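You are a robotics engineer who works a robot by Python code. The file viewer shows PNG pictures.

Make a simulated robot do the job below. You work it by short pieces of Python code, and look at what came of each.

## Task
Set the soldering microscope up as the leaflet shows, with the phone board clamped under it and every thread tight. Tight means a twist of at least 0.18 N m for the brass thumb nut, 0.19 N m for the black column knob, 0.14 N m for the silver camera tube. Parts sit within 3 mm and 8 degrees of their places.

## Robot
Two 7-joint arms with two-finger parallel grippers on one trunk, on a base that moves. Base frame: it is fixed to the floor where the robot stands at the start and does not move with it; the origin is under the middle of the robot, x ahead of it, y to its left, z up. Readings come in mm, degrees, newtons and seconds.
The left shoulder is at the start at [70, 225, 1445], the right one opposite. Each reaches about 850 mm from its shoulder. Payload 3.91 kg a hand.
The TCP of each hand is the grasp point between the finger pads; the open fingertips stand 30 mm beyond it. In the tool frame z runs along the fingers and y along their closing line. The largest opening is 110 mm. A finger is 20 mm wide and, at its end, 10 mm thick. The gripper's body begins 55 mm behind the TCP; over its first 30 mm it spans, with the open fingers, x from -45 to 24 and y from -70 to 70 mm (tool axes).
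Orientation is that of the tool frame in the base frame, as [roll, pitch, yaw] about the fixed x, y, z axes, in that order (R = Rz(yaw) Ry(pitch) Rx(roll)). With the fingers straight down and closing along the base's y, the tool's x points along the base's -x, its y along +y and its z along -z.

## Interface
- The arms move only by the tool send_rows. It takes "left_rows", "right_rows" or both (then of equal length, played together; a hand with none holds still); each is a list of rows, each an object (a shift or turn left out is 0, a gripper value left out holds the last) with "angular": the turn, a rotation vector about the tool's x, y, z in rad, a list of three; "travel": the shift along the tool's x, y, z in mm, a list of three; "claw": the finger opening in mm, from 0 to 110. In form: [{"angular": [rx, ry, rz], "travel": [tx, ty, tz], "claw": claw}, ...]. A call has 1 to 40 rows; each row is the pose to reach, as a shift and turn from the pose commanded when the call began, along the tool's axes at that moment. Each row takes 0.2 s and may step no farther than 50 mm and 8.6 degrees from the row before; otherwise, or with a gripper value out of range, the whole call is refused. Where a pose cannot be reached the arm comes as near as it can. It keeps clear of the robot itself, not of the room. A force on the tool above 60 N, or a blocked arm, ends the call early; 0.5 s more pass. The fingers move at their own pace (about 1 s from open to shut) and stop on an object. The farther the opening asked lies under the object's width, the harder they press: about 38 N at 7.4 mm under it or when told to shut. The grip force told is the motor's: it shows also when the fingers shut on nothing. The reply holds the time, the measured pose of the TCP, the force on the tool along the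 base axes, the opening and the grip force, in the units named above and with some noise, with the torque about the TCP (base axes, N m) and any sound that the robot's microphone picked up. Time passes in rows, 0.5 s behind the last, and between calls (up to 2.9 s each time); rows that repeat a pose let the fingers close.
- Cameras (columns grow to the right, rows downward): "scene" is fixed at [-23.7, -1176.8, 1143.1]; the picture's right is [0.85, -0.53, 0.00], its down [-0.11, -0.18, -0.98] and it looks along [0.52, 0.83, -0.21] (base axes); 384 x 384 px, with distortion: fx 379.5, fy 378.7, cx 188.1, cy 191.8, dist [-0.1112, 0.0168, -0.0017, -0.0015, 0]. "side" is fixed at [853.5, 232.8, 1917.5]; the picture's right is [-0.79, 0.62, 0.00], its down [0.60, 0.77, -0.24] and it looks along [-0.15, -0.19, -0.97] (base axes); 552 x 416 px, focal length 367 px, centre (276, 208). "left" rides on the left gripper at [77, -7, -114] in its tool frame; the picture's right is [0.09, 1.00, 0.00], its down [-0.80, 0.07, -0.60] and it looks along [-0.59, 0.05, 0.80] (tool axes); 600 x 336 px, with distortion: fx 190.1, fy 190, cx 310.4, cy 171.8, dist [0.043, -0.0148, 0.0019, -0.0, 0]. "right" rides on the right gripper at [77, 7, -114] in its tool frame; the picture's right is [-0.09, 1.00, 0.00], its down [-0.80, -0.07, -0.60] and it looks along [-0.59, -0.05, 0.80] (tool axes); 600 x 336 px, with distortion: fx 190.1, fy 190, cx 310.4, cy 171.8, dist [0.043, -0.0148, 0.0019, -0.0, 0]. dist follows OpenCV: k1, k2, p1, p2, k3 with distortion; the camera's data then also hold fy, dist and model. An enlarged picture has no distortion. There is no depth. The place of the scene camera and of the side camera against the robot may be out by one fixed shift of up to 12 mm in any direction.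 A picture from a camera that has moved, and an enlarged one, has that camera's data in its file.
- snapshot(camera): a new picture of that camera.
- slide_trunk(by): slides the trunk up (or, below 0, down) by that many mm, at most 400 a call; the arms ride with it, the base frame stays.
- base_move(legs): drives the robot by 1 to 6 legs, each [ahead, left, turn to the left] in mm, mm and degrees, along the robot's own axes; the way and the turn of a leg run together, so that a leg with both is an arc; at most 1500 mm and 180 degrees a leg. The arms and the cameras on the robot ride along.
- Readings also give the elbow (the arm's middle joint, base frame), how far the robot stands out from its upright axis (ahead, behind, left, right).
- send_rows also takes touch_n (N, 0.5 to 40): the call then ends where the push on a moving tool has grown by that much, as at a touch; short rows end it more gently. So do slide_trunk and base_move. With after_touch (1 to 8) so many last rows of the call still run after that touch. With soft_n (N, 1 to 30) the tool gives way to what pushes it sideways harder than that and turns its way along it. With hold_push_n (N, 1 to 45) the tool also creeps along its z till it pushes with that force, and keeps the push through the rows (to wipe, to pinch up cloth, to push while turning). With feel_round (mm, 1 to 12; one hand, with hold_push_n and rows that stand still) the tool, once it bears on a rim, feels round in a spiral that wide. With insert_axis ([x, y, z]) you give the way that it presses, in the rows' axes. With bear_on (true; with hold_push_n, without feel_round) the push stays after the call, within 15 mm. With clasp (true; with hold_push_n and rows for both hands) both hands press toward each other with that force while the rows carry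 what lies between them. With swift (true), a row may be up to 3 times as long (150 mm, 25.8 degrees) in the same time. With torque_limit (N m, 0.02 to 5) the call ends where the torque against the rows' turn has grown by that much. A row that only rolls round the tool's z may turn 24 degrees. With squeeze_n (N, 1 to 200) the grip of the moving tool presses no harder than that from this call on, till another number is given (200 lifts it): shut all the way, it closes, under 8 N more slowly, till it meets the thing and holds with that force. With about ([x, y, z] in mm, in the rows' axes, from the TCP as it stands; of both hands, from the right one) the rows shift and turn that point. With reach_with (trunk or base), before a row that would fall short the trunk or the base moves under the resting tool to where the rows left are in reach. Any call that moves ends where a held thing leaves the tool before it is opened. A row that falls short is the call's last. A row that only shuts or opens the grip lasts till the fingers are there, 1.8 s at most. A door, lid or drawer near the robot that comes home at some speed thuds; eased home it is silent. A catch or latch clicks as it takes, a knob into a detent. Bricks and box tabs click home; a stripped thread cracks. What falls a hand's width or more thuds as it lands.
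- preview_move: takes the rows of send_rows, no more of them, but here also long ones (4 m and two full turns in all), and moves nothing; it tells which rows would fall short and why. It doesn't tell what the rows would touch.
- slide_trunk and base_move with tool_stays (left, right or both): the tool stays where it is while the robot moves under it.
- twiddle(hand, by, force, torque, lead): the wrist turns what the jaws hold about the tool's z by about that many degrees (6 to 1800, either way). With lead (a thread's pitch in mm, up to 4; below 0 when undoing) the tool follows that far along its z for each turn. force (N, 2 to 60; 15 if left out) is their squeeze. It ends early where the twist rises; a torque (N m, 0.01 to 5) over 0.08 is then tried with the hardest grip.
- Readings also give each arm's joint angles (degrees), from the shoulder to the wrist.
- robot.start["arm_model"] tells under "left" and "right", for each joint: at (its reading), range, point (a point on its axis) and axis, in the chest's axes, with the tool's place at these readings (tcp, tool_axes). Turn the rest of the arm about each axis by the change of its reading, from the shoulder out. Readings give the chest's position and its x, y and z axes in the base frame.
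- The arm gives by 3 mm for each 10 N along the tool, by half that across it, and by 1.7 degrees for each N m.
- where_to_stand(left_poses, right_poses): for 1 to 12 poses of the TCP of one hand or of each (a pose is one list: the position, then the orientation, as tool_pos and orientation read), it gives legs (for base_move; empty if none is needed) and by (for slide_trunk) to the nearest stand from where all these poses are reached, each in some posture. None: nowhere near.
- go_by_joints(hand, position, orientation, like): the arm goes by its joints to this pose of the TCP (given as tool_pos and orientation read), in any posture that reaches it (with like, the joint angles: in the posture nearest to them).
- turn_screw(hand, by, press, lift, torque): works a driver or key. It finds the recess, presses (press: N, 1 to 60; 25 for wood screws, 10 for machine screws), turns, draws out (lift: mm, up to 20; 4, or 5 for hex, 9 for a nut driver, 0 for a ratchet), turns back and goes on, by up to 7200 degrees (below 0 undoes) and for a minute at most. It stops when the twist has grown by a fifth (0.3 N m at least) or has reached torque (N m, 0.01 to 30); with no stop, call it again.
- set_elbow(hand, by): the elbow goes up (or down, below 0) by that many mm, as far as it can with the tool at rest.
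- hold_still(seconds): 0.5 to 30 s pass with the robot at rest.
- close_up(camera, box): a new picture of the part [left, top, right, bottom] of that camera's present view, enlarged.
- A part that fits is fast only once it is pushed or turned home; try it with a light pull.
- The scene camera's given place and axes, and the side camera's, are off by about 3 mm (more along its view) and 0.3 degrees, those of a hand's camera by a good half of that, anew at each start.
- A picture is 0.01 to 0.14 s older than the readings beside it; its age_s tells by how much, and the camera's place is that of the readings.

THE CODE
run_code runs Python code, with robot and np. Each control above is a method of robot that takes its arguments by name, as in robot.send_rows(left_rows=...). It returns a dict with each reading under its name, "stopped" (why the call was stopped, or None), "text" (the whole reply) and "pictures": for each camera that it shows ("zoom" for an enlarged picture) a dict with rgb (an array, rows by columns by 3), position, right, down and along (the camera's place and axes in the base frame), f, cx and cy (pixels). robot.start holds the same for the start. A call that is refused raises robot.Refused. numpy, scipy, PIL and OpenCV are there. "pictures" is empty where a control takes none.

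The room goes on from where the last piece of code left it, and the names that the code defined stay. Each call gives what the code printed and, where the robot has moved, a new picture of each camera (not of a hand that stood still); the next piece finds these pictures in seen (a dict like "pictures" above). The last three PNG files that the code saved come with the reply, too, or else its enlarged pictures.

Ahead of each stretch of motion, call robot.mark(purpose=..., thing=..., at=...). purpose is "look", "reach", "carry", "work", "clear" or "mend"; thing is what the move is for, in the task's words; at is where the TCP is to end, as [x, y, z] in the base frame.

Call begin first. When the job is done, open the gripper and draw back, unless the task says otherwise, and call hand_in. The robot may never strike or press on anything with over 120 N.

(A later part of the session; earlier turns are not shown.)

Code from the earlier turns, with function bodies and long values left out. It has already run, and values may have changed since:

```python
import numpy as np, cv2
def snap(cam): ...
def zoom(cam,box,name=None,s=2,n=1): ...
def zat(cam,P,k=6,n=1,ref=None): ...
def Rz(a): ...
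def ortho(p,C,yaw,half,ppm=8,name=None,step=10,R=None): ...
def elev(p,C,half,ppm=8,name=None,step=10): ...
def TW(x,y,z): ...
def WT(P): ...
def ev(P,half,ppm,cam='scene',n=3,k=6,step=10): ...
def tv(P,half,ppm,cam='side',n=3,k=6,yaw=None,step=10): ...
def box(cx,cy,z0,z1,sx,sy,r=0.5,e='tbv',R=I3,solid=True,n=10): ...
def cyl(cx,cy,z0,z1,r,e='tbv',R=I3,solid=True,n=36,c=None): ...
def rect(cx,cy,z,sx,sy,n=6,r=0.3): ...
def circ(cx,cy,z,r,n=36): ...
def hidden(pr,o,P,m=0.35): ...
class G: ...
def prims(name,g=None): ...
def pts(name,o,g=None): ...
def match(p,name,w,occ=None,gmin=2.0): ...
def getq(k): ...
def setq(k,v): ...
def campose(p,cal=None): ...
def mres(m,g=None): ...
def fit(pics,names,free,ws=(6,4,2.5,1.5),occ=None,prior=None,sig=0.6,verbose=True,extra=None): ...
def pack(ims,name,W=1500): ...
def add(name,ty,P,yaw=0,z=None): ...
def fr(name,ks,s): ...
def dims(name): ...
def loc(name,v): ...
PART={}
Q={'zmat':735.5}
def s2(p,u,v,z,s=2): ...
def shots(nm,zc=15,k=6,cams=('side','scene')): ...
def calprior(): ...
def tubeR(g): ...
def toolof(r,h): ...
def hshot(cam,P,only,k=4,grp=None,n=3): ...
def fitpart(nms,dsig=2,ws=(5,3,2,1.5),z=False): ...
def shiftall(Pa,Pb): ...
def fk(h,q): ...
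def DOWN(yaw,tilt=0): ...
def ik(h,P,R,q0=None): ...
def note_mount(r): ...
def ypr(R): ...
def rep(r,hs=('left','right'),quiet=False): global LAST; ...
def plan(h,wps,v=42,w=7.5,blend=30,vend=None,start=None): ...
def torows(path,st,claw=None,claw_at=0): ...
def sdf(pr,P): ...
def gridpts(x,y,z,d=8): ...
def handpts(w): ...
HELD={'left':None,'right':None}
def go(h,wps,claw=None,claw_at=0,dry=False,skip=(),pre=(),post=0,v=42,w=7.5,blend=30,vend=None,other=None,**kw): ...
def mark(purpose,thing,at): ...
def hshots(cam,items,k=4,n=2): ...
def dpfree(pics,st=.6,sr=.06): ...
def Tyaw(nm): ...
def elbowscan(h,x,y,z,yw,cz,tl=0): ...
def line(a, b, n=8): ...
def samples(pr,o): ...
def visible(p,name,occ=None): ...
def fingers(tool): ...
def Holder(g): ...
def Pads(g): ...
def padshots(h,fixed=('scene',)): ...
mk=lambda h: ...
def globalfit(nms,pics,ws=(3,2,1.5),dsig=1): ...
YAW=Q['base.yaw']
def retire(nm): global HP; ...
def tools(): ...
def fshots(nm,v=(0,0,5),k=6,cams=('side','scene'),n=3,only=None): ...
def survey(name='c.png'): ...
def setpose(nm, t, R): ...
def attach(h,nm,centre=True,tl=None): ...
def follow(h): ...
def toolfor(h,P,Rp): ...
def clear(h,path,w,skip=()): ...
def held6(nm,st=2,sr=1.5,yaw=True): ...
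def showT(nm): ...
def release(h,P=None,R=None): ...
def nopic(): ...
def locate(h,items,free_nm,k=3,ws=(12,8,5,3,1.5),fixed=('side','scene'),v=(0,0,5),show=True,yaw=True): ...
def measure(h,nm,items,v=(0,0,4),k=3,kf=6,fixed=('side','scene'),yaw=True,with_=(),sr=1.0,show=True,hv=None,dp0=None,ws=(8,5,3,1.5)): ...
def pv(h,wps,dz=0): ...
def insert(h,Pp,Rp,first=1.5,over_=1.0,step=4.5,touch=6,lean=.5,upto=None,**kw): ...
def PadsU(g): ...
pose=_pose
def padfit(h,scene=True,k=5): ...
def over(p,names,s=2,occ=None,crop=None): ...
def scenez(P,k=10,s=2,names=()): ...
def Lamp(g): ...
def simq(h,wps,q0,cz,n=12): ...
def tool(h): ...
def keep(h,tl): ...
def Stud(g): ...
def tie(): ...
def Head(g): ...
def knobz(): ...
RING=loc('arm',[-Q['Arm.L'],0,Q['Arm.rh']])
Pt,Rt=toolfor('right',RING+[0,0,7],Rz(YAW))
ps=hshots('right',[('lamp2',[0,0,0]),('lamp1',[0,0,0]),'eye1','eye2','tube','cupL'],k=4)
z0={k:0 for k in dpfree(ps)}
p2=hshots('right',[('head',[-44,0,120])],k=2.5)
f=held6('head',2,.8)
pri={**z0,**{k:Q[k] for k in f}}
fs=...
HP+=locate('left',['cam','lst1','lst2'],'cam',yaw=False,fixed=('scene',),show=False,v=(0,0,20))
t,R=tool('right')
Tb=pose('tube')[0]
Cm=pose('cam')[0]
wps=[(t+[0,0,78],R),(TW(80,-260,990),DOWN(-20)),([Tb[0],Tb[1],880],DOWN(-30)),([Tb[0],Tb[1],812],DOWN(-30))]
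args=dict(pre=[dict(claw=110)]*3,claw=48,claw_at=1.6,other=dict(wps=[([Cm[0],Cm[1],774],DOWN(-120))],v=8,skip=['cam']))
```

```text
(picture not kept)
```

```python
import inspect
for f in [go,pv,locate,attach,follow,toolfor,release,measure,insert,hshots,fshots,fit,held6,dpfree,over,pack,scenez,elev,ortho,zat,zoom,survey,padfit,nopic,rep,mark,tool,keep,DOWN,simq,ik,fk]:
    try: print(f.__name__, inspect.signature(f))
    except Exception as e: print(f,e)
print([ (np.round(WT(p),1),np.round(ypr(R),1)) for p,R in wps])
print({k:(v if k!='other' else {kk:(vv if kk!='wps' else [(np.round(WT(p),1),np.round(ypr(R),1)) for p,R in vv]) for kk,vv in v.items()}) for k,v in args.items()})
for n in ['head','tube','cam','eye1','eye2','cupL','cupR']: showT(n)
print(HELD)
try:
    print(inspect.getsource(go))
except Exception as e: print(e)
```

```text
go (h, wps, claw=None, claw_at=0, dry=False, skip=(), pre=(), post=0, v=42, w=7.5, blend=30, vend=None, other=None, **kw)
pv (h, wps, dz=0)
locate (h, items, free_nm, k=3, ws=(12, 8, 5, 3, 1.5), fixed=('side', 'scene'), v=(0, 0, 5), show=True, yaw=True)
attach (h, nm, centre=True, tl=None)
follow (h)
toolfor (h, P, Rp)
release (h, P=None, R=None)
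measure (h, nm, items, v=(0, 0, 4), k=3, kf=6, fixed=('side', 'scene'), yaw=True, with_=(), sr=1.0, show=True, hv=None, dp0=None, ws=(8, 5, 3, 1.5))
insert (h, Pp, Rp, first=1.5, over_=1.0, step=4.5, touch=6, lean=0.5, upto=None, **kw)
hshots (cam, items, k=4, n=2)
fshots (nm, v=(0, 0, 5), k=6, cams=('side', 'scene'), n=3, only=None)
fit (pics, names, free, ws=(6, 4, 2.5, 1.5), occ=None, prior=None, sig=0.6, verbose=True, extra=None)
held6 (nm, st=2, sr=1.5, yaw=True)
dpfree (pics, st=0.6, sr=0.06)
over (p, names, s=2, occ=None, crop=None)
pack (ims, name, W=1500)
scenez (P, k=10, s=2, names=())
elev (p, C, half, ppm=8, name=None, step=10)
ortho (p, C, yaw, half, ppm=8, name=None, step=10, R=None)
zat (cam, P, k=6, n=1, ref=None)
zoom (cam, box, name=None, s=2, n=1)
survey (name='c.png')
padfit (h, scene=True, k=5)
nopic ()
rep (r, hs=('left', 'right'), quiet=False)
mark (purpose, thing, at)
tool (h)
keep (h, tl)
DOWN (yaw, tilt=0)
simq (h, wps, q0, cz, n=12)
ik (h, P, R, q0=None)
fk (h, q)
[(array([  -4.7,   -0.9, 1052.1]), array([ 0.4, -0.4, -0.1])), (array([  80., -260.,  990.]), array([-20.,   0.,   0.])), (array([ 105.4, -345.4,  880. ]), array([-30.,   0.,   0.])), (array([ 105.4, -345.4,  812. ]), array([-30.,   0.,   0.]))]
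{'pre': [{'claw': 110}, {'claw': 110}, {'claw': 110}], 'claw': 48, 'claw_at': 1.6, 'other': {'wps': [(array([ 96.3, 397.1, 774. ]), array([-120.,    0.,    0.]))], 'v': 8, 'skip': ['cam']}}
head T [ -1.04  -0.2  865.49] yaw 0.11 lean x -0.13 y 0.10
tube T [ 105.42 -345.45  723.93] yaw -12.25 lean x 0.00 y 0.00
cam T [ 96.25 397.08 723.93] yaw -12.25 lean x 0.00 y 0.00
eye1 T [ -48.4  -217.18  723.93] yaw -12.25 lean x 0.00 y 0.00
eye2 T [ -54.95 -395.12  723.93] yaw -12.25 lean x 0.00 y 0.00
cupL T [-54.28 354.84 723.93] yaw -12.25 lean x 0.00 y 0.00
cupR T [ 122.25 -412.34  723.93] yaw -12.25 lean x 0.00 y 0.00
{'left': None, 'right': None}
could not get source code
at 554 s; pictures: none, as the robot has not moved
```

```python
mark('reach','silver camera tube',wps[-1][0])
r=go('right',wps,**args)
print(np.round(WT(tool('right')[0]),1),np.round(WT(tool('left')[0]),1))
```

```text
t=559.8 stopped=None  {"left joints allow a turn about the tool's z of": [180.0, -360.0], "right joints allow a turn about the tool's z of": [80.0, -340.0]}
   right T [ 106.06 -345.26  808.56] ypr [-29.71   0.56   0.  ] F [ 0.   -0.92  0.6 ] M [-0.02 -0.03  0.02] w 48.1 0.0 q [ -6   4   9  75 -13 -69  33]
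   left T [ 97.24 396.65 772.65] ypr [-119.72   -0.17    0.08] F [ 0.15 -0.24  0.7 ] M [-0.01 -0.01  0.03] w 60.2 0.0 q [  44   46 -108   49  -30    5  -19]
[ 106.1 -345.3  808.6] [ 97.2 396.6 772.7]
at 560 s; pictures: scene, right, left, side
```

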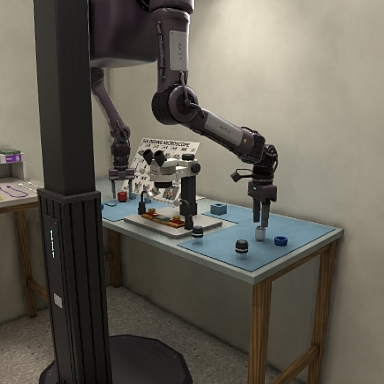

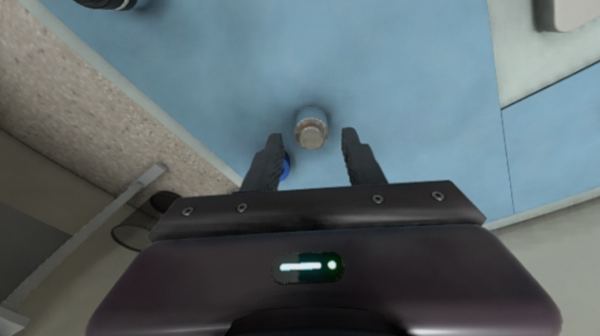

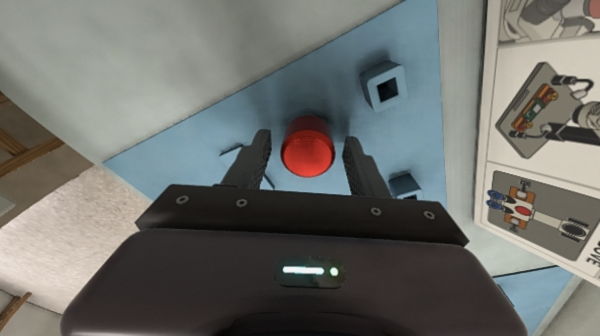

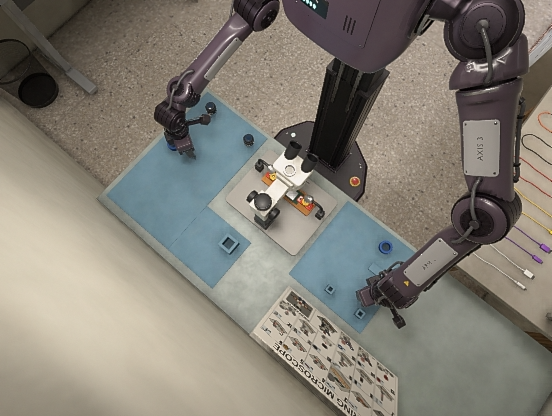

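```python
import dis
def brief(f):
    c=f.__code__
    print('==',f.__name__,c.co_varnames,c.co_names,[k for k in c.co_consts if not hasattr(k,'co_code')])
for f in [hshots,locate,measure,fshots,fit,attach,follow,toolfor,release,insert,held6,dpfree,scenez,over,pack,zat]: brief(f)
dis.dis(hshots)
```

```text
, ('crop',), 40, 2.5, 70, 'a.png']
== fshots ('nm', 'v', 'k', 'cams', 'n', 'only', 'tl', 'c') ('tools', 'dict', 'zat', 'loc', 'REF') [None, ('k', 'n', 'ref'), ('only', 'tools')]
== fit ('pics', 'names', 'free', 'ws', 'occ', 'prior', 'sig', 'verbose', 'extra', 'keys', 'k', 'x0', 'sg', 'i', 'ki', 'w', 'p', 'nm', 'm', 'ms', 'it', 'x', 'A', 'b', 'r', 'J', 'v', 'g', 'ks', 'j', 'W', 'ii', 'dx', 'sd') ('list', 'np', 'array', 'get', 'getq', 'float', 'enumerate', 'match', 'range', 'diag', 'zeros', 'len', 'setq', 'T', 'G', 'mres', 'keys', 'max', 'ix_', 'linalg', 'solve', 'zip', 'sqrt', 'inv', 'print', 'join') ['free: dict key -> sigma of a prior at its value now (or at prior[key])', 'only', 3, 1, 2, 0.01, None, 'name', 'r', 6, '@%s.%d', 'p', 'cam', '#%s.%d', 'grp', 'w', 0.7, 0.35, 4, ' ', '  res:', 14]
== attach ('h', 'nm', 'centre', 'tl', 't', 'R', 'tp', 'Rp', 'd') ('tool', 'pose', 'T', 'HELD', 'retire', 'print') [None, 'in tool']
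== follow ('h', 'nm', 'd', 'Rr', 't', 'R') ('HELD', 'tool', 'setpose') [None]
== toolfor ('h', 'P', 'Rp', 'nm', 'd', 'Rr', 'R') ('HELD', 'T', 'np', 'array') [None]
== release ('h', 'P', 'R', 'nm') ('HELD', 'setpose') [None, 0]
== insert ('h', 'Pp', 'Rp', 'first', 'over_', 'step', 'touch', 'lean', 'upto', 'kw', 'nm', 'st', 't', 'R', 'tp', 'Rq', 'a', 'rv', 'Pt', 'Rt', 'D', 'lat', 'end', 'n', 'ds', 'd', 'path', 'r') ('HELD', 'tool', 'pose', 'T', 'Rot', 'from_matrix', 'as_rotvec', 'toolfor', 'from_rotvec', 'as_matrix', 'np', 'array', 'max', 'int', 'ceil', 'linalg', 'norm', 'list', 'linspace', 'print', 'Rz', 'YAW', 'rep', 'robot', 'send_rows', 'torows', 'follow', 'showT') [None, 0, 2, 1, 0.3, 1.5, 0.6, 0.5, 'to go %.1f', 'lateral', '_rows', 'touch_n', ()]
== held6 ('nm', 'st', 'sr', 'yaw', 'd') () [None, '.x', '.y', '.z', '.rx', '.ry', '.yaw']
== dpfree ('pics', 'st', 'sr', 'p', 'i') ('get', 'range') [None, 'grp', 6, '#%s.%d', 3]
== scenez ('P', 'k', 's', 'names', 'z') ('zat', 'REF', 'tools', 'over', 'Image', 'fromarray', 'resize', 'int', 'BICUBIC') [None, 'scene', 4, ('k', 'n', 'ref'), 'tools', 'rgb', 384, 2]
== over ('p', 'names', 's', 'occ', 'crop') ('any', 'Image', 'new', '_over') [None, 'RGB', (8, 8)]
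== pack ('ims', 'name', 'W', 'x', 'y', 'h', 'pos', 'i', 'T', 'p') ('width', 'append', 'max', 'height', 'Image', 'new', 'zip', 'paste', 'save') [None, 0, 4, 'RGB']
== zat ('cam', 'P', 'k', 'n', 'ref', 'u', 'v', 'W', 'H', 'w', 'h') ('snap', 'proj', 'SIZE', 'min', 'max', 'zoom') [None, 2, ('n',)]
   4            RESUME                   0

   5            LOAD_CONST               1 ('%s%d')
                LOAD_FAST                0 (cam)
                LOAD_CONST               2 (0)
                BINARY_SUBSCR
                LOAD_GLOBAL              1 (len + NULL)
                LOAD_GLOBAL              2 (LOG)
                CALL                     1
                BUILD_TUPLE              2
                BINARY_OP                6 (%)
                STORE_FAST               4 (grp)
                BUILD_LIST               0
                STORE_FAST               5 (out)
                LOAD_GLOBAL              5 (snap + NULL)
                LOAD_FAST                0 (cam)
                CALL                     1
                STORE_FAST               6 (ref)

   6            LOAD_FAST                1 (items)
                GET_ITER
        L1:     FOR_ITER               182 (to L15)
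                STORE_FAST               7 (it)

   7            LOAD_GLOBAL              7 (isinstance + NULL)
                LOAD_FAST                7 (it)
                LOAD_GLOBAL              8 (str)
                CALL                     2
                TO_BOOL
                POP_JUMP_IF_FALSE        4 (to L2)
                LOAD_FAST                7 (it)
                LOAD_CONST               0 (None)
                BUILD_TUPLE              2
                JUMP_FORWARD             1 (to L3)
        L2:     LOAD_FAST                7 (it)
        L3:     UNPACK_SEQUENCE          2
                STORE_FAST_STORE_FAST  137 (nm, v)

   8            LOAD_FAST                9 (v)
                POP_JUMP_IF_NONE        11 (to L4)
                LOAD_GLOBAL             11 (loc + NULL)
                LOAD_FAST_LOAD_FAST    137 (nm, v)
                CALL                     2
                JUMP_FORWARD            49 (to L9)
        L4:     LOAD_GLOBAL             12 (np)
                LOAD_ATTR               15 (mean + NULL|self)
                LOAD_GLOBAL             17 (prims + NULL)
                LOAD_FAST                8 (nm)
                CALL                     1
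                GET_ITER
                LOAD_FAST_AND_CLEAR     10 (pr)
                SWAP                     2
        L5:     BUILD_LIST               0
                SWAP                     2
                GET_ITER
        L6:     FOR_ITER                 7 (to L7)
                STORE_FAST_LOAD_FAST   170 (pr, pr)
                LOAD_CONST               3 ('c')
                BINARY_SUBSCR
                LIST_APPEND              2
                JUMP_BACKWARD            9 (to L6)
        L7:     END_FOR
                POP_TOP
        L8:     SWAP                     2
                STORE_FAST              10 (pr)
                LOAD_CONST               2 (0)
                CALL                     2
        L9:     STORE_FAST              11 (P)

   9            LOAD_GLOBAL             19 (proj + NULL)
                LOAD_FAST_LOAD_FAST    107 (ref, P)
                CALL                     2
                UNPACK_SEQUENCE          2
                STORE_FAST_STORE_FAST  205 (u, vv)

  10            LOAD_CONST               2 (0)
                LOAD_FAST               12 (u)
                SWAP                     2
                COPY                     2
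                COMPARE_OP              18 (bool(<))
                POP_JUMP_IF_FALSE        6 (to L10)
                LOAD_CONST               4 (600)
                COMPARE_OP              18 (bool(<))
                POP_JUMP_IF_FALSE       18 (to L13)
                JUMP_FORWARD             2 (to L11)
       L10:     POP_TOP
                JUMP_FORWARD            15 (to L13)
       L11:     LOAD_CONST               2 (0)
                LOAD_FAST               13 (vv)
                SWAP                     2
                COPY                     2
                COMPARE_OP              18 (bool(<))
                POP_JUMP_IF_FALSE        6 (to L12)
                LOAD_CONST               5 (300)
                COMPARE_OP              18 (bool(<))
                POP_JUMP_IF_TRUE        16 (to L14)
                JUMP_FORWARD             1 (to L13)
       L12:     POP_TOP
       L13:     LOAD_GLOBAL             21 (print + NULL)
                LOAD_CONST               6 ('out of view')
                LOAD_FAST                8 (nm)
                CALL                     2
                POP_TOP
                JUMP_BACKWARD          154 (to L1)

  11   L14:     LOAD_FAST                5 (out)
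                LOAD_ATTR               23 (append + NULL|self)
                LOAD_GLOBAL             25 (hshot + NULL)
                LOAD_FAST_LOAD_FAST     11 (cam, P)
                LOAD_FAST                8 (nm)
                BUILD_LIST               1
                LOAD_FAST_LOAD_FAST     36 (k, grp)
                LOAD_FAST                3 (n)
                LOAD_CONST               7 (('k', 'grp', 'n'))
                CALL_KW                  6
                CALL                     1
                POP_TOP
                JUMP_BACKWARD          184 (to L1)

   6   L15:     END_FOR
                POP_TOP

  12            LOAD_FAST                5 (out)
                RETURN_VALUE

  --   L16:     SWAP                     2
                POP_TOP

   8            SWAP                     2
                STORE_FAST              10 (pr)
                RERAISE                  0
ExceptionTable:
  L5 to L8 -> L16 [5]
at 560 s; pictures: none, as the robot has not moved
```

```python
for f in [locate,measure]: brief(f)
ps=locate('right',['tube','eye2'],'tube',yaw=False,v=(0,0,20))
showT('tube')
```

```text
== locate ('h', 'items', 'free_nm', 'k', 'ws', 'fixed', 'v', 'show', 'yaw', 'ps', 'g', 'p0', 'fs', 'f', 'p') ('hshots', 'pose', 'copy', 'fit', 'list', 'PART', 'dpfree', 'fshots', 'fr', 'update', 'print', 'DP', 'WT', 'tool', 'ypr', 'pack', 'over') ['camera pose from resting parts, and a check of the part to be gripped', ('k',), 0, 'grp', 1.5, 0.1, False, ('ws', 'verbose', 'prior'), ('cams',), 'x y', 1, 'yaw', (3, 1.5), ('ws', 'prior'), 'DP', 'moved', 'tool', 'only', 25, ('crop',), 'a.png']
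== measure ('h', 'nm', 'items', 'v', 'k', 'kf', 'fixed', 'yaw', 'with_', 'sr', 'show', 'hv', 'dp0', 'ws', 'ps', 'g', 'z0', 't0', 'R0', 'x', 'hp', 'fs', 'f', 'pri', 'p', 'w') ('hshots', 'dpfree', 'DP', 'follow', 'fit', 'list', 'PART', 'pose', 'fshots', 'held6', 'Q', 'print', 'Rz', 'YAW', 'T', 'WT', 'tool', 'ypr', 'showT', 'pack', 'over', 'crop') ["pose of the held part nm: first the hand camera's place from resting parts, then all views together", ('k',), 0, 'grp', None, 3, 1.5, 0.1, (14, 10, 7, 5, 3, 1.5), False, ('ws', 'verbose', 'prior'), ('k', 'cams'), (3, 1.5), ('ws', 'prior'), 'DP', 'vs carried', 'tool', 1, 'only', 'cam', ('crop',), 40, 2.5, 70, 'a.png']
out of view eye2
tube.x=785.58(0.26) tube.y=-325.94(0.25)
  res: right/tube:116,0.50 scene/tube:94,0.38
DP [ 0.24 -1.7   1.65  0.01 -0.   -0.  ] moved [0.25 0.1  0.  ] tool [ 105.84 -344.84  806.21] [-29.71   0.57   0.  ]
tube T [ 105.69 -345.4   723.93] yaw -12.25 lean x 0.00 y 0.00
at 560 s; pictures: a.png
```

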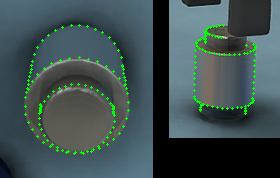

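```python
showT('head')
fs=fshots('head',v=(-10,0,90),k=6)
fit(fs,['head'],held6('head',2,1.5),ws=(4,2.5,1.5))
showT('head')
pack([over(p,['head'],s=2) for p in fs],'a.png')
```

```text
head T [ -1.04  -0.2  865.49] yaw 0.11 lean x -0.13 y 0.10
head.x=608.69(0.19) head.y=-11.06(0.22) head.z=864.94(0.08) head.rx=0.18(0.11) head.ry=-0.83(0.09) head.yaw=12.53(0.08)
  res: side/head:313,0.23 scene/head:293,0.30
head T [ -0.38  -0.15 864.94] yaw 0.28 lean x -0.85 y 0.00
at 560 s; pictures: a.png
```

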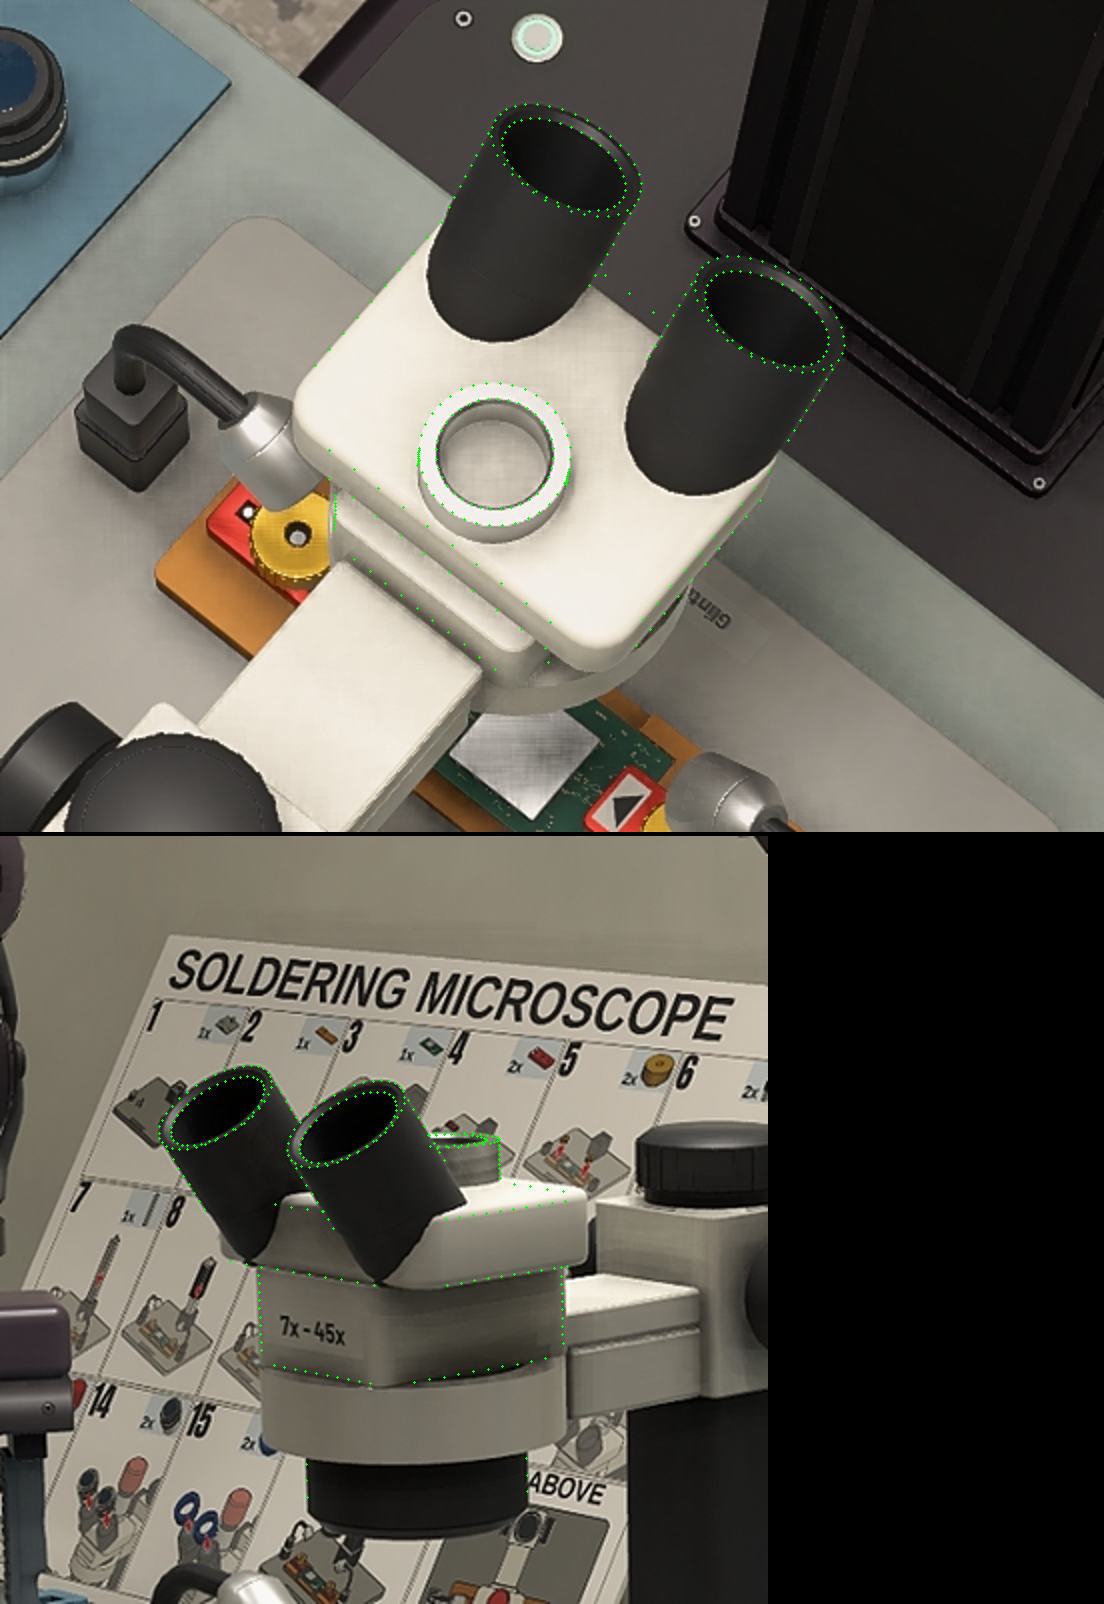

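```python
tlR=tool('right')
ps=locate('left',['cam','lst1','lst2'],'cam',yaw=False,v=(0,0,20))
showT('cam')
print('port',WT(loc('head',(13,0,112))))
print(WT(tool('right')[0]),WT(tool('left')[0]))
```

```text
cam.x=618.89(0.11) cam.y=397.67(0.14)
  res: left/cam:69,0.41 left/lst1:18,0.18 left/lst2:78,0.50 scene/cam:103,0.41
DP [-1.35  1.04 -0.4  -0.02 -0.02  0.05] moved [0.03 0.03 0.  ] tool [ 95.71 396.65 773.61] [-119.77   -0.18    0.11]
cam T [ 96.3  397.1  723.93] yaw -12.25 lean x 0.00 y 0.00
port [ 10.96  -0.08 977.12]
[ 105.84 -344.84  806.21] [ 95.71 396.65 773.61]
at 560 s; pictures: a.png
```

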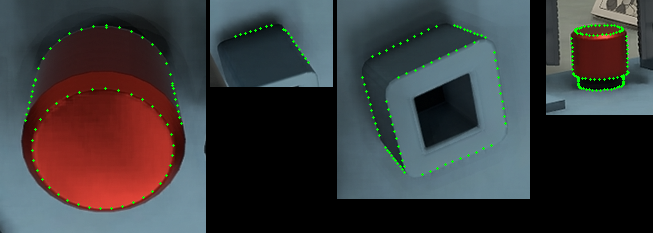

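```python
P=pose('tube')[0]+np.array([0,0,48.5])
Pc=pose('cam')[0]+np.array([0,0,49.5])
go('right',[(P,DOWN(-30))],dry=True,skip=['tube'],v=14)
mark('reach','silver camera tube',P)
r=go('right',[(P,DOWN(-30))],skip=['tube'],v=14,other=dict(wps=[(Pc,DOWN(-120))],v=1,skip=['cam']))
ps=locate('right',['tube'],'tube',yaw=False,v=(0,0,20),fixed=('scene',))
showT('tube')
```

```text
right 6 rows; clear mat:18 cupR:20 eye2:104 eye1:124 lamp2:143 clamp1:210
   every row is in reach
t=561.3 stopped=None  {"left joints allow a turn about the tool's z of": [180.0, -360.0], "right joints allow a turn about the tool's z of": [70.0, -340.0]}
   right T [ 105.88 -344.15  773.72] ypr [-29.67  -0.09   0.15] F [-0.14 -0.17  0.4 ] M [-0.01  0.   -0.02] w 48.1 0.0 q [ -4   5   7  67 -11 -63  33]
   left T [ 97.44 396.71 772.47] ypr [-119.73   -0.17    0.09] F [0.21 0.98 0.7 ] M [ 0.02  0.03 -0.01] w 60.2 0.1 q [  44   46 -108   49  -30    6  -19]
tube.x=785.50(0.27) tube.y=-325.65(0.29)
  res: right/tube:107,0.40 scene/tube:68,0.24
DP [-1.   -0.55  1.12 -0.02 -0.01 -0.  ] moved [-0.09  0.29  0.  ] tool [ 105.5  -345.15  772.53] [-29.67  -0.1    0.17]
tube T [ 105.67 -345.1   723.93] yaw -12.25 lean x 0.00 y 0.00
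at 561 s; pictures: scene, right, side, a.png
```

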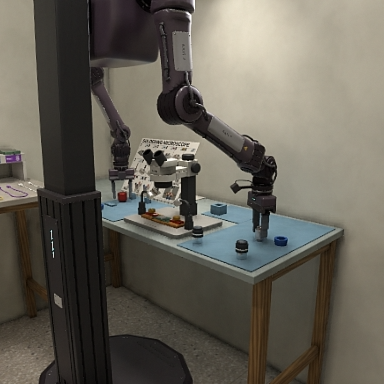

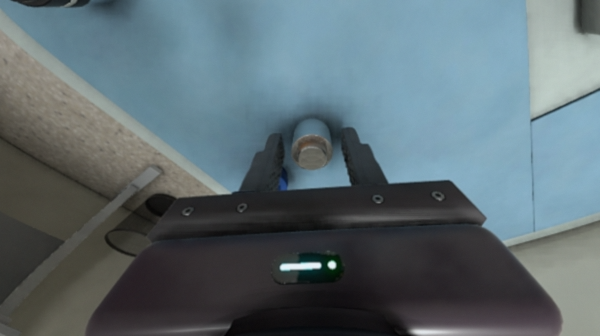

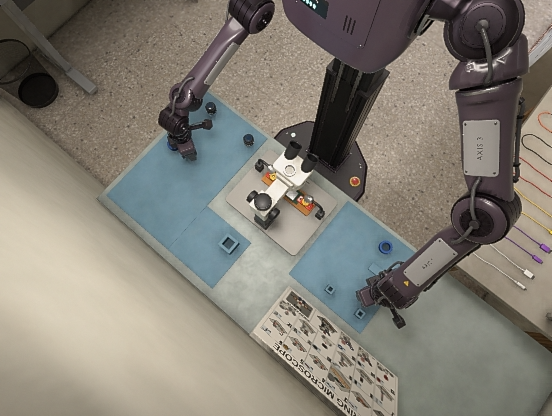

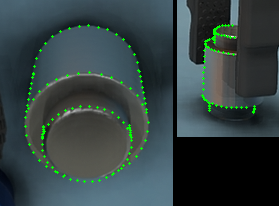

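```python
tl=tool('right')
mark('reach','silver camera tube',tl[0])
r=rep(robot.send_rows(right_rows=[{'claw':0}]),('right',))
keep('right',tl)
attach('right','tube')
port=loc('head',(13,0,112)); Rh=pose('head')[1]
Rt=pose('tube')[1]
t0,R0=tool('right')
Pt,Rtool=toolfor('right',port+Rh[:,2]*7,Rh@Rh.T@Rh@Rz(-30-(-29.67)+0)@Rz(Tyaw('tube')))
print(WT(Pt),ypr(Rtool))
wps=[(t0+[0,0,90],R0),(TW(70,-200,1040),R0),(Pt+[0,0,22]+(TW(0,-30,0)-TW(0,0,0)),Rtool),(Pt,Rtool)]
go('right',wps,dry=True,skip=['tube'])
```

```text
t=562.7 stopped=None  {'left_mean force': [0.0, 0.0, 0.08], 'right_mean force': [-0.36, -0.36, 0.59], "right joints allow a turn about the tool's z of": [70.0, -340.0]}
   right T [ 105.88 -344.56  774.28] ypr [-30.    -0.21   0.04] F [-1.24 -0.55  0.9 ] M [-0.02  0.08  0.01] w 30.4 38.0 q [ -4   4   8  67 -11 -63  33]
tube in tool [ 0.03  0.21 48.6 ]
[   9.97   -0.13 1032.71] [-29.72  -0.95   0.18]
right 16 rows; clear *head:7 *mat:12 head:22 cupR:26 mat:31 *cupR:33
   every row is in reach
at 563 s; pictures: scene, right, side
```

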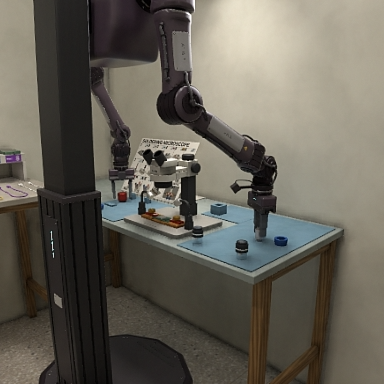

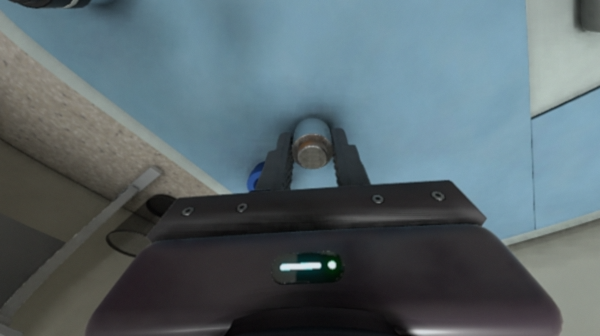

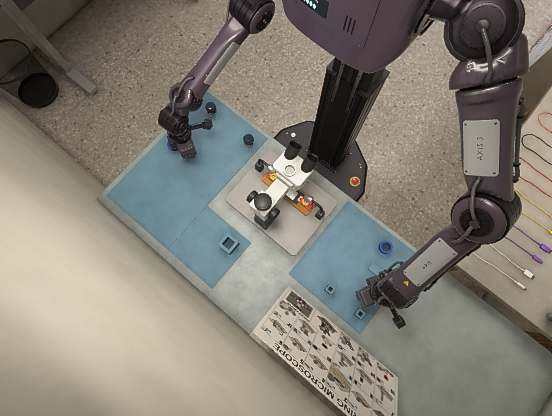

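```python
mark('carry','silver camera tube',Pt)
r=go('right',wps,skip=['tube'])
ps=measure('right','tube',['head',('tube',(0,0,20))],v=(0,0,10),yaw=False,with_=['head'])
print('port',WT(loc('head',(13,0,112))))
```

```text
t=566.9 stopped=None  {"right joints allow a turn about the tool's z of": [130.0, -60.0]}
   right T [  11.86   -0.94 1035.96] ypr [-30.11  -1.04  -0.03] F [ 0.11 -0.43 -0.7 ] M [ 0.01 -0.02  0.03] w 30.4 38.3 q [  -4    2  -50  110   -8 -106   88]
tube.x=621.63(0.14) tube.y=-8.34(0.17) tube.z=984.99(0.13) tube.rx=0.08(0.24) tube.ry=-0.93(0.22)
  res: right/head:195,0.16 right/tube:67,0.43 right/tube:82,0.46 side/tube:16,0.68 scene/tube:64,0.34
DP [ 0.34 -0.62 -0.51  0.01 -0.07  0.03] vs carried [ 0.61  0.02 -2.32] tool [  11.3    -0.33 1035.98] [-30.18  -1.01  -0.01]
tube T [ 12.84  -0.25 984.99] yaw -12.82 lean x -0.93 y 0.12
port [ 10.96  -0.08 977.12]
at 567 s; pictures: scene, right, side, a.png
```

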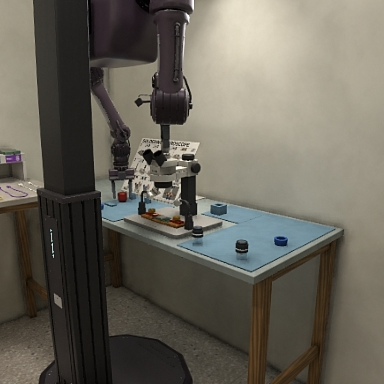

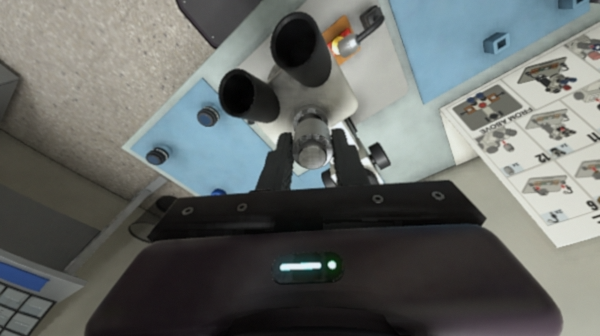

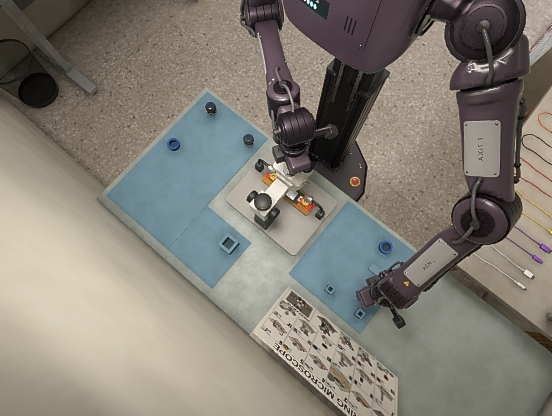

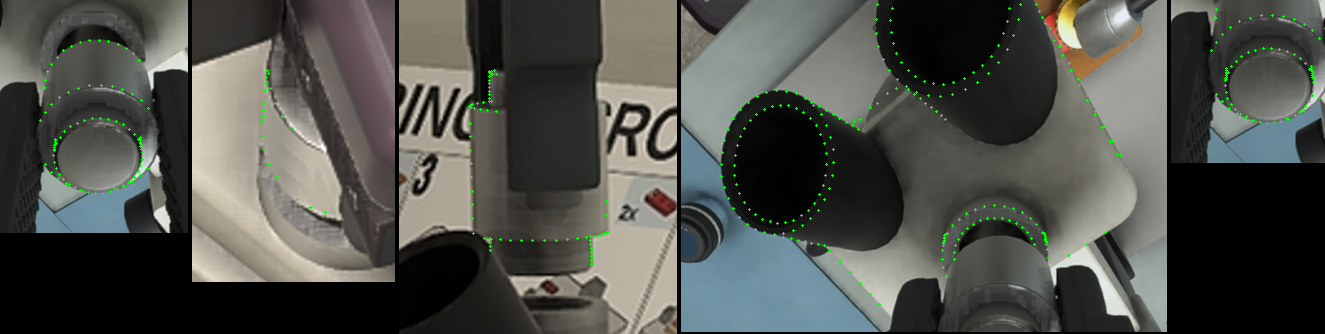

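```python
Rh=pose('head')[1]
Pp=loc('head',(13,0,112-9))
Rp=pose('tube')[1]
mark('carry','silver camera tube',toolfor('right',Pp,Rp)[0])
r=insert('right',Pp,Rp,first=2.5,over_=0,step=2.5,touch=3)
print(r['text'][:600])
```

```text
to go 16.8 lateral [-2.03  0.2  -0.03]
t=569.3 stopped=stopped in row 9 (right hand): the force on the tool changed by as much as was asked; the commanded pose now lies on the row's line, as far along as the tool got  {"right joints allow a turn about the tool's z of": [130.0, -70.0], 'stopped in row 9 (right hand)': "the force on the tool changed by as much as was asked; the commanded pose now lies on the row's line, as far along as the tool got"}
   right T [  10.52   -1.77 1021.86] ypr [-30.03  -1.05  -0.03] F [ 1.16  0.16 -1.6 ] M [ 0.02 -0.02  0.  ] w 30.4 38.3 q [  -4    3  -50  109   -8 -104   88]
tube T [ 12.1   -1.66 970.87] yaw -12.67 lean x -0.97 y 0.09
time: 569.3
left_tool_pos: [619.4, 397.7, 772.5]
left_orientation: [179.8, 0.1, 72.5]
left_force: [0.8, 0.5, 0.4]
left_torque: [0.04, -0.01, -0.03]
left_grip_width: 60.2
left_gripper_force: 0.1
left_joint angles: [44.4, 46.4, -107.9, 49.0, -30.3, 5.3, -18.8]
left_elbow: [475.6, 342.4, 1279.1]
right_tool_pos: [619.6, -9.5, 1021.2]
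right_orientation: [179.6, 1.0, 162.1]
right_force: [1.1, 0.4, -1.6]
right_torque: [0.02, -0.02, 0.0]
right_grip_width: 30.4
right_gripper_force: 38.3
right_joint angles: [-3.8, 3.2, -50.3, 109.1, -8.0, -103.5, 88.4]
right_elbow: [461.4, -330.3, 1142.6]
right joints a
at 569 s; pictures: scene, right, side
```

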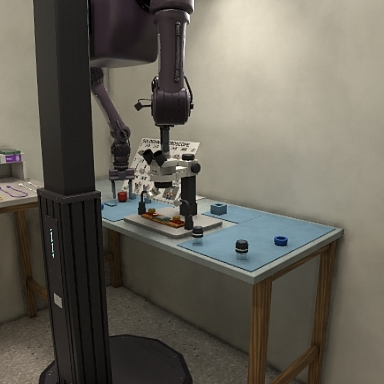

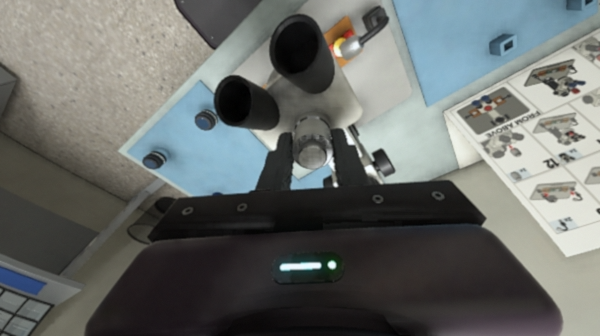

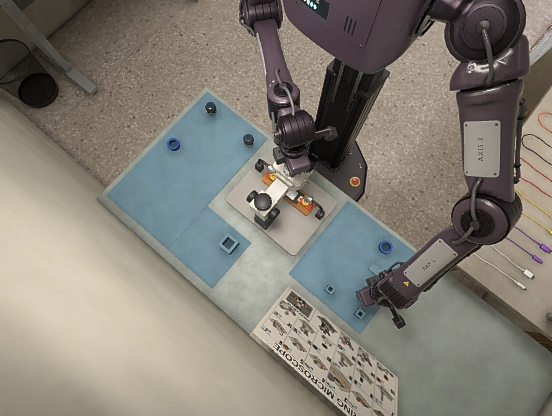

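```python
ps=measure('right','tube',['head',('tube',(0,0,20))],v=(0,0,10),yaw=False,with_=['head'])
print('port',WT(loc('head',(13,0,112))))
im=scenez(loc('head',(13,0,120)),k=14,s=2,names=())
pack([im],'b.png')
r=rep(robot.hold_still(seconds=0.5),('right',)) if False else None
```

```text
tube.x=619.65(0.13) tube.y=-8.74(0.15) tube.z=970.71(0.15) tube.rx=-0.01(0.20) tube.ry=-0.87(0.19)
  res: right/head:178,0.25 right/tube:82,0.48 right/tube:85,0.43 side/tube:22,0.86 scene/tube:43,0.28
DP [ 0.85 -1.54 -1.01  0.01 -0.14  0.07] vs carried [-0.03  0.06 -0.06] tool [   9.3    -0.27 1021.73] [-30.17  -1.     0.02]
tube T [ 10.82  -0.22 970.71] yaw -12.86 lean x -0.84 y 0.20
port [ 10.96  -0.08 977.12]
at 569 s; pictures: a.png, b.png
```

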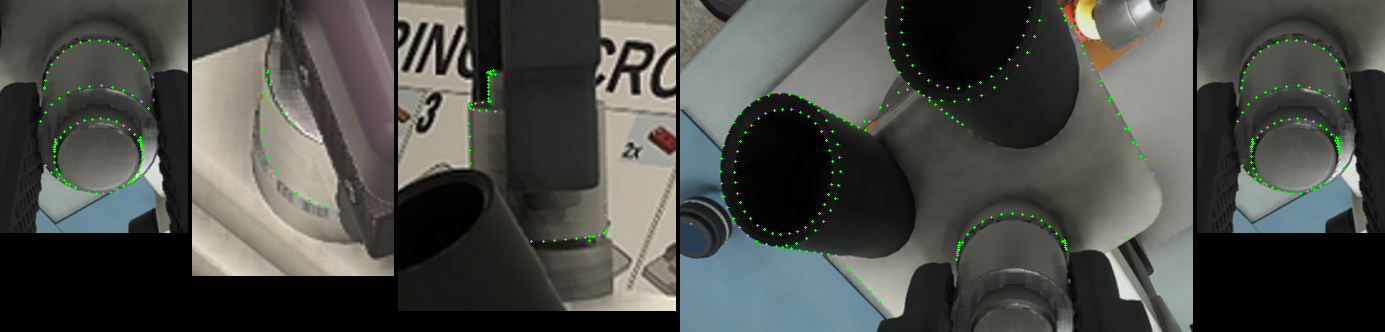

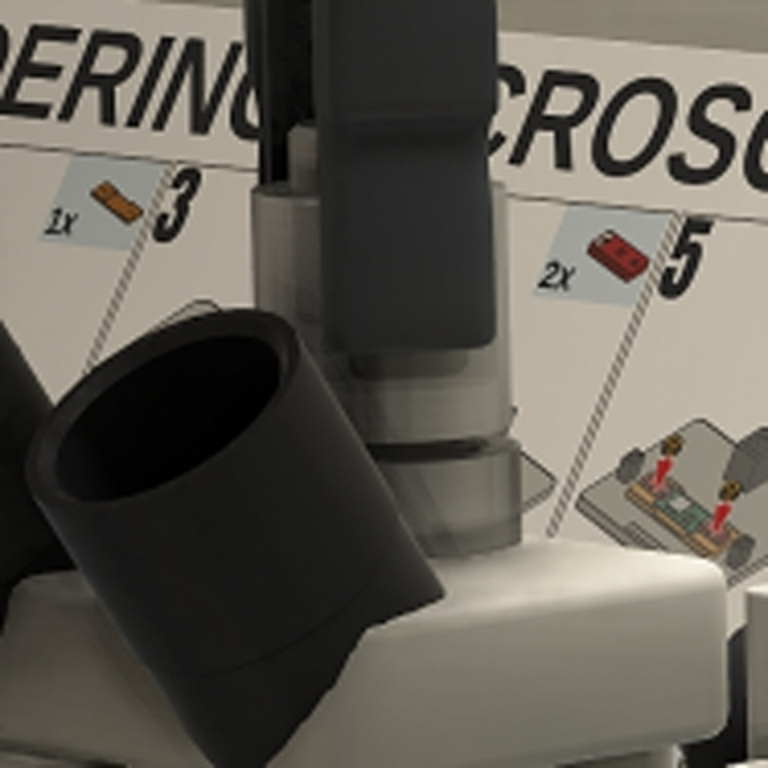

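```python
mark('work','silver camera tube',tool('right')[0]-[0,0,2.6])
r=rep(robot.twiddle(hand='right',by=1800,force=20,torque=0.20,lead=0.75),('right',))
print(r['text'][-900:])
fs=fshots('head',v=(-10,0,100),k=6)
pack([over(p,['head','tube'],s=2) for p in fs],'a.png')
```

```text
t=636.0 stopped=None  {'left_mean force': [-0.03, 0.22, 0.22], 'right_mean force': [-0.16, -0.03, -0.45], 'fingers rolled': 770.0, 'strokes': 9}
   right T [   8.84    0.03 1020.48] ypr [-141.65   -0.84   -0.24] F [-0.16 -1.19 -0.2 ] M [-0.    0.03  0.03] w 48.1 0.1 q [  13    8  -73  106   53 -107  163]
entation: [179.8, 0.1, 72.5]
left_force: [0.3, -0.7, 0.4]
left_mean force: [-0.03, 0.22, 0.22]
left_torque: [-0.03, 0.02, -0.02]
left_grip_width: 60.2
left_gripper_force: 0.0
left_joint angles: [44.4, 46.4, -107.9, 49.0, -30.3, 5.3, -18.8]
left_elbow: [470.8, 340.7, 1279.8]
right_tool_pos: [619.1, -10.6, 1020.5]
right_orientation: [179.9, -0.9, 50.6]
right_force: [0.1, -1.2, -0.2]
right_mean force: [-0.16, -0.03, -0.45]
right_torque: [-0.01, 0.03, 0.03]
right_grip_width: 48.1
right_gripper_force: 0.1
right_joint angles: [12.6, 8.3, -73.3, 105.6, 52.9, -107.2, 163.3]
right_elbow: [543.5, -337.5, 1152.8]
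trunk travel left (down, up): [-939.0, 1.0]
robot x, y, heading: [349.5, -125.8, 12.5]
stands out: [436.0, 265.0, 548.0, 311.0]
chest position: [353.3, -120.9, 1444.3]
chest axes: [[0.9767, 0.2144, -0.0029], [-0.2144, 0.9767, -0.002], [0.0024, 0.0025, 1.0]]
fingers rolled: 770.0
strokes: 9
at 636 s; pictures: scene, right, side, a.png
```

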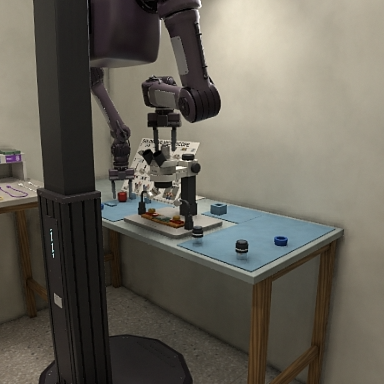

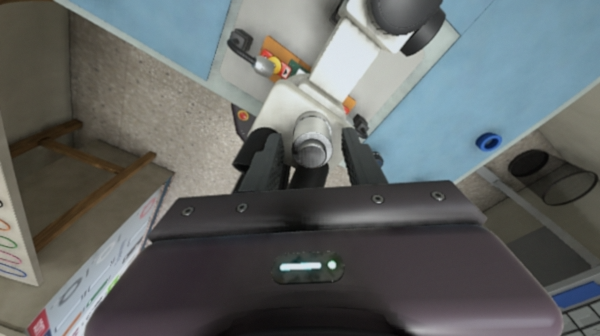

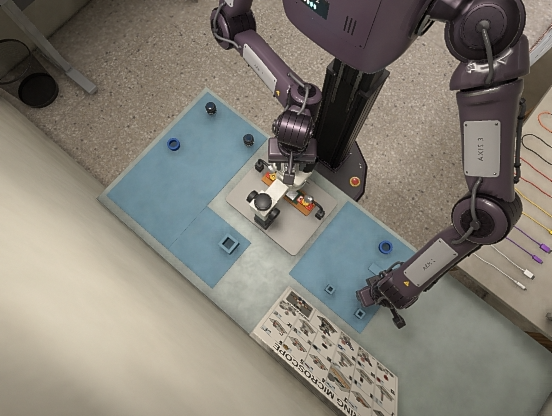

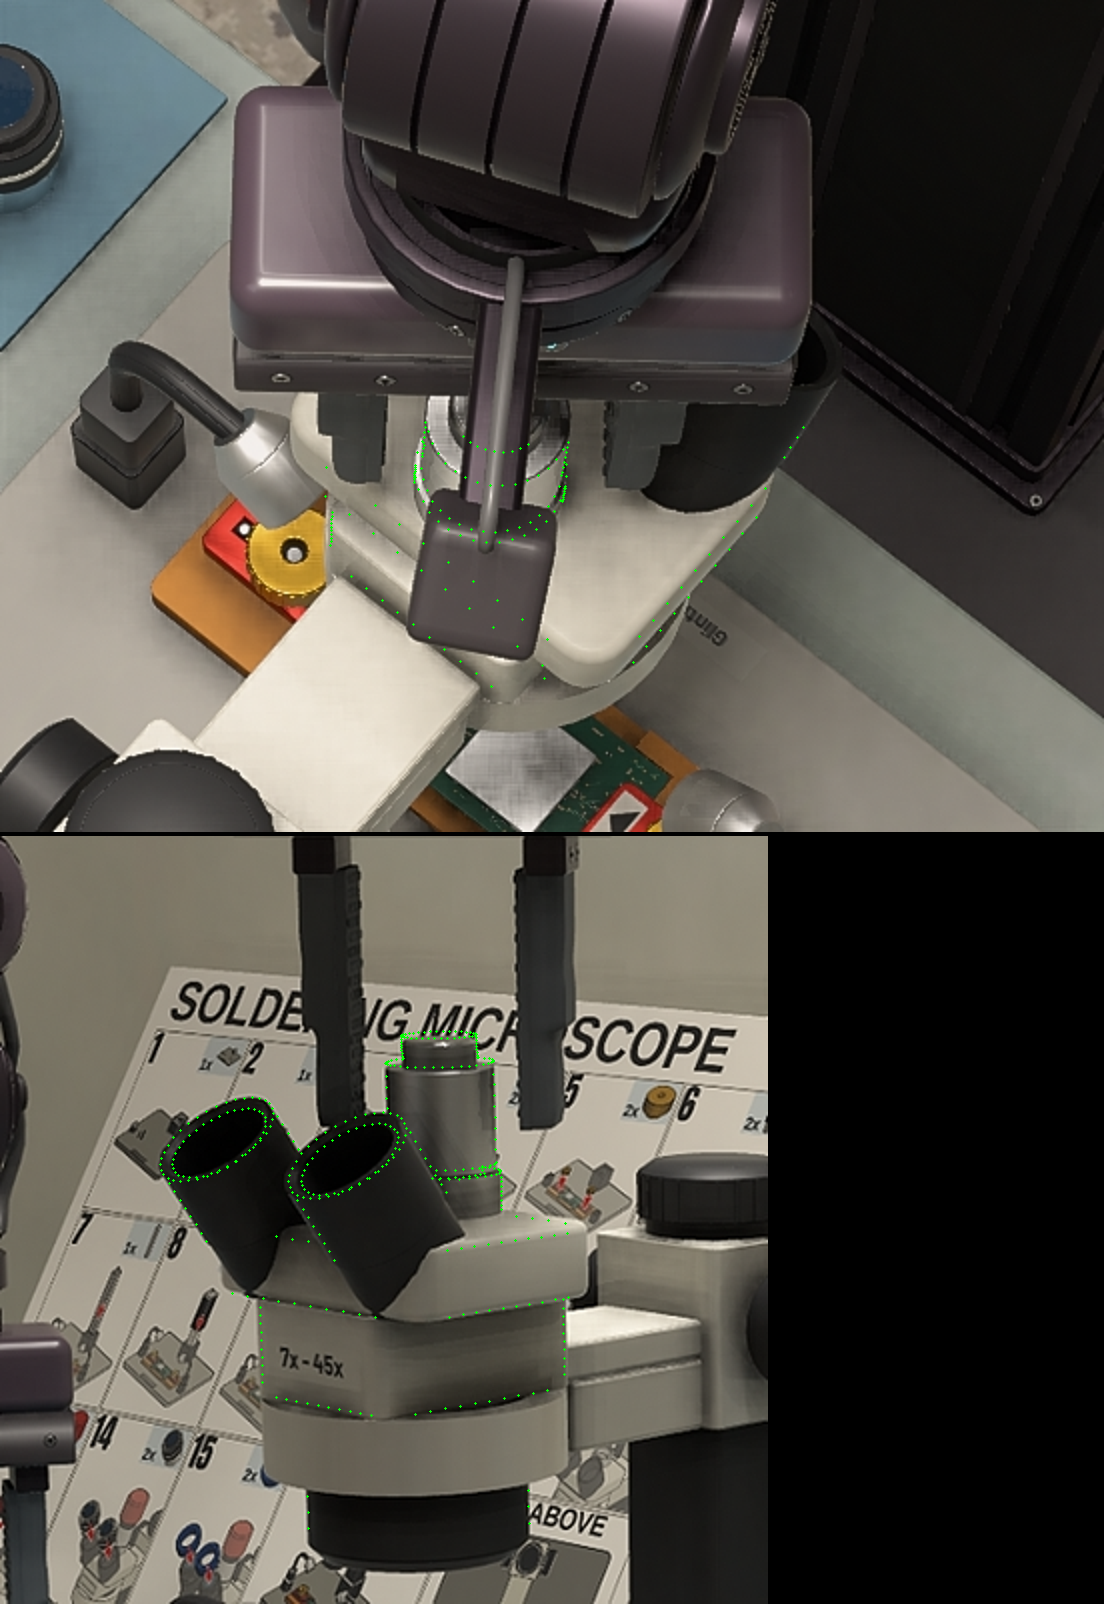

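```python
release('right')
fs=fshots('tube',v=(0,0,25),k=10,cams=('scene',))
fit(fs,['tube'],{'tube.z':2},ws=(8,4,2))
showT('tube')
mark('work','silver camera tube',tool('right')[0]-[0,0,1.2])
r=rep(robot.twiddle(hand='right',by=1800,force=20,torque=0.20,lead=0.75),('right',))
print(r['text'][-300:])
fs=fshots('head',v=(-10,0,100),k=6)
pack([over(p,['head','tube'],s=2) for p in fs],'a.png')
```

```text
tube.z=969.44(0.07)
  res: scene/tube:101,0.46
tube T [ 10.82  -0.22 969.44] yaw -12.86 lean x -0.84 y 0.20
t=682.4 stopped=the twist at the wrist rose to the torque asked for  {'left_mean force': [-0.11, 0.06, 0.07], 'right_mean force': [-0.11, -0.21, -0.41], 'fingers rolled': 303.0, 'strokes': 6}
   right T [   9.01   -2.04 1021.35] ypr [-98.89  -1.04  -0.71] F [-0.89 -0.32 -0.2 ] M [-0.01  0.01 -0.04] w 47.6 0.0 q [   8    8  -68  107   41 -105  127]
 y, heading: [349.5, -125.8, 12.5]
stands out: [436.0, 265.0, 548.0, 315.0]
chest position: [353.3, -120.9, 1444.3]
chest axes: [[0.9767, 0.2144, -0.0028], [-0.2144, 0.9767, -0.0019], [0.0023, 0.0025, 1.0]]
fingers rolled: 303.0
strokes: 6
stopped: the twist at the wrist rose to the torque asked for
at 682 s; pictures: scene, right, side, a.png
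```

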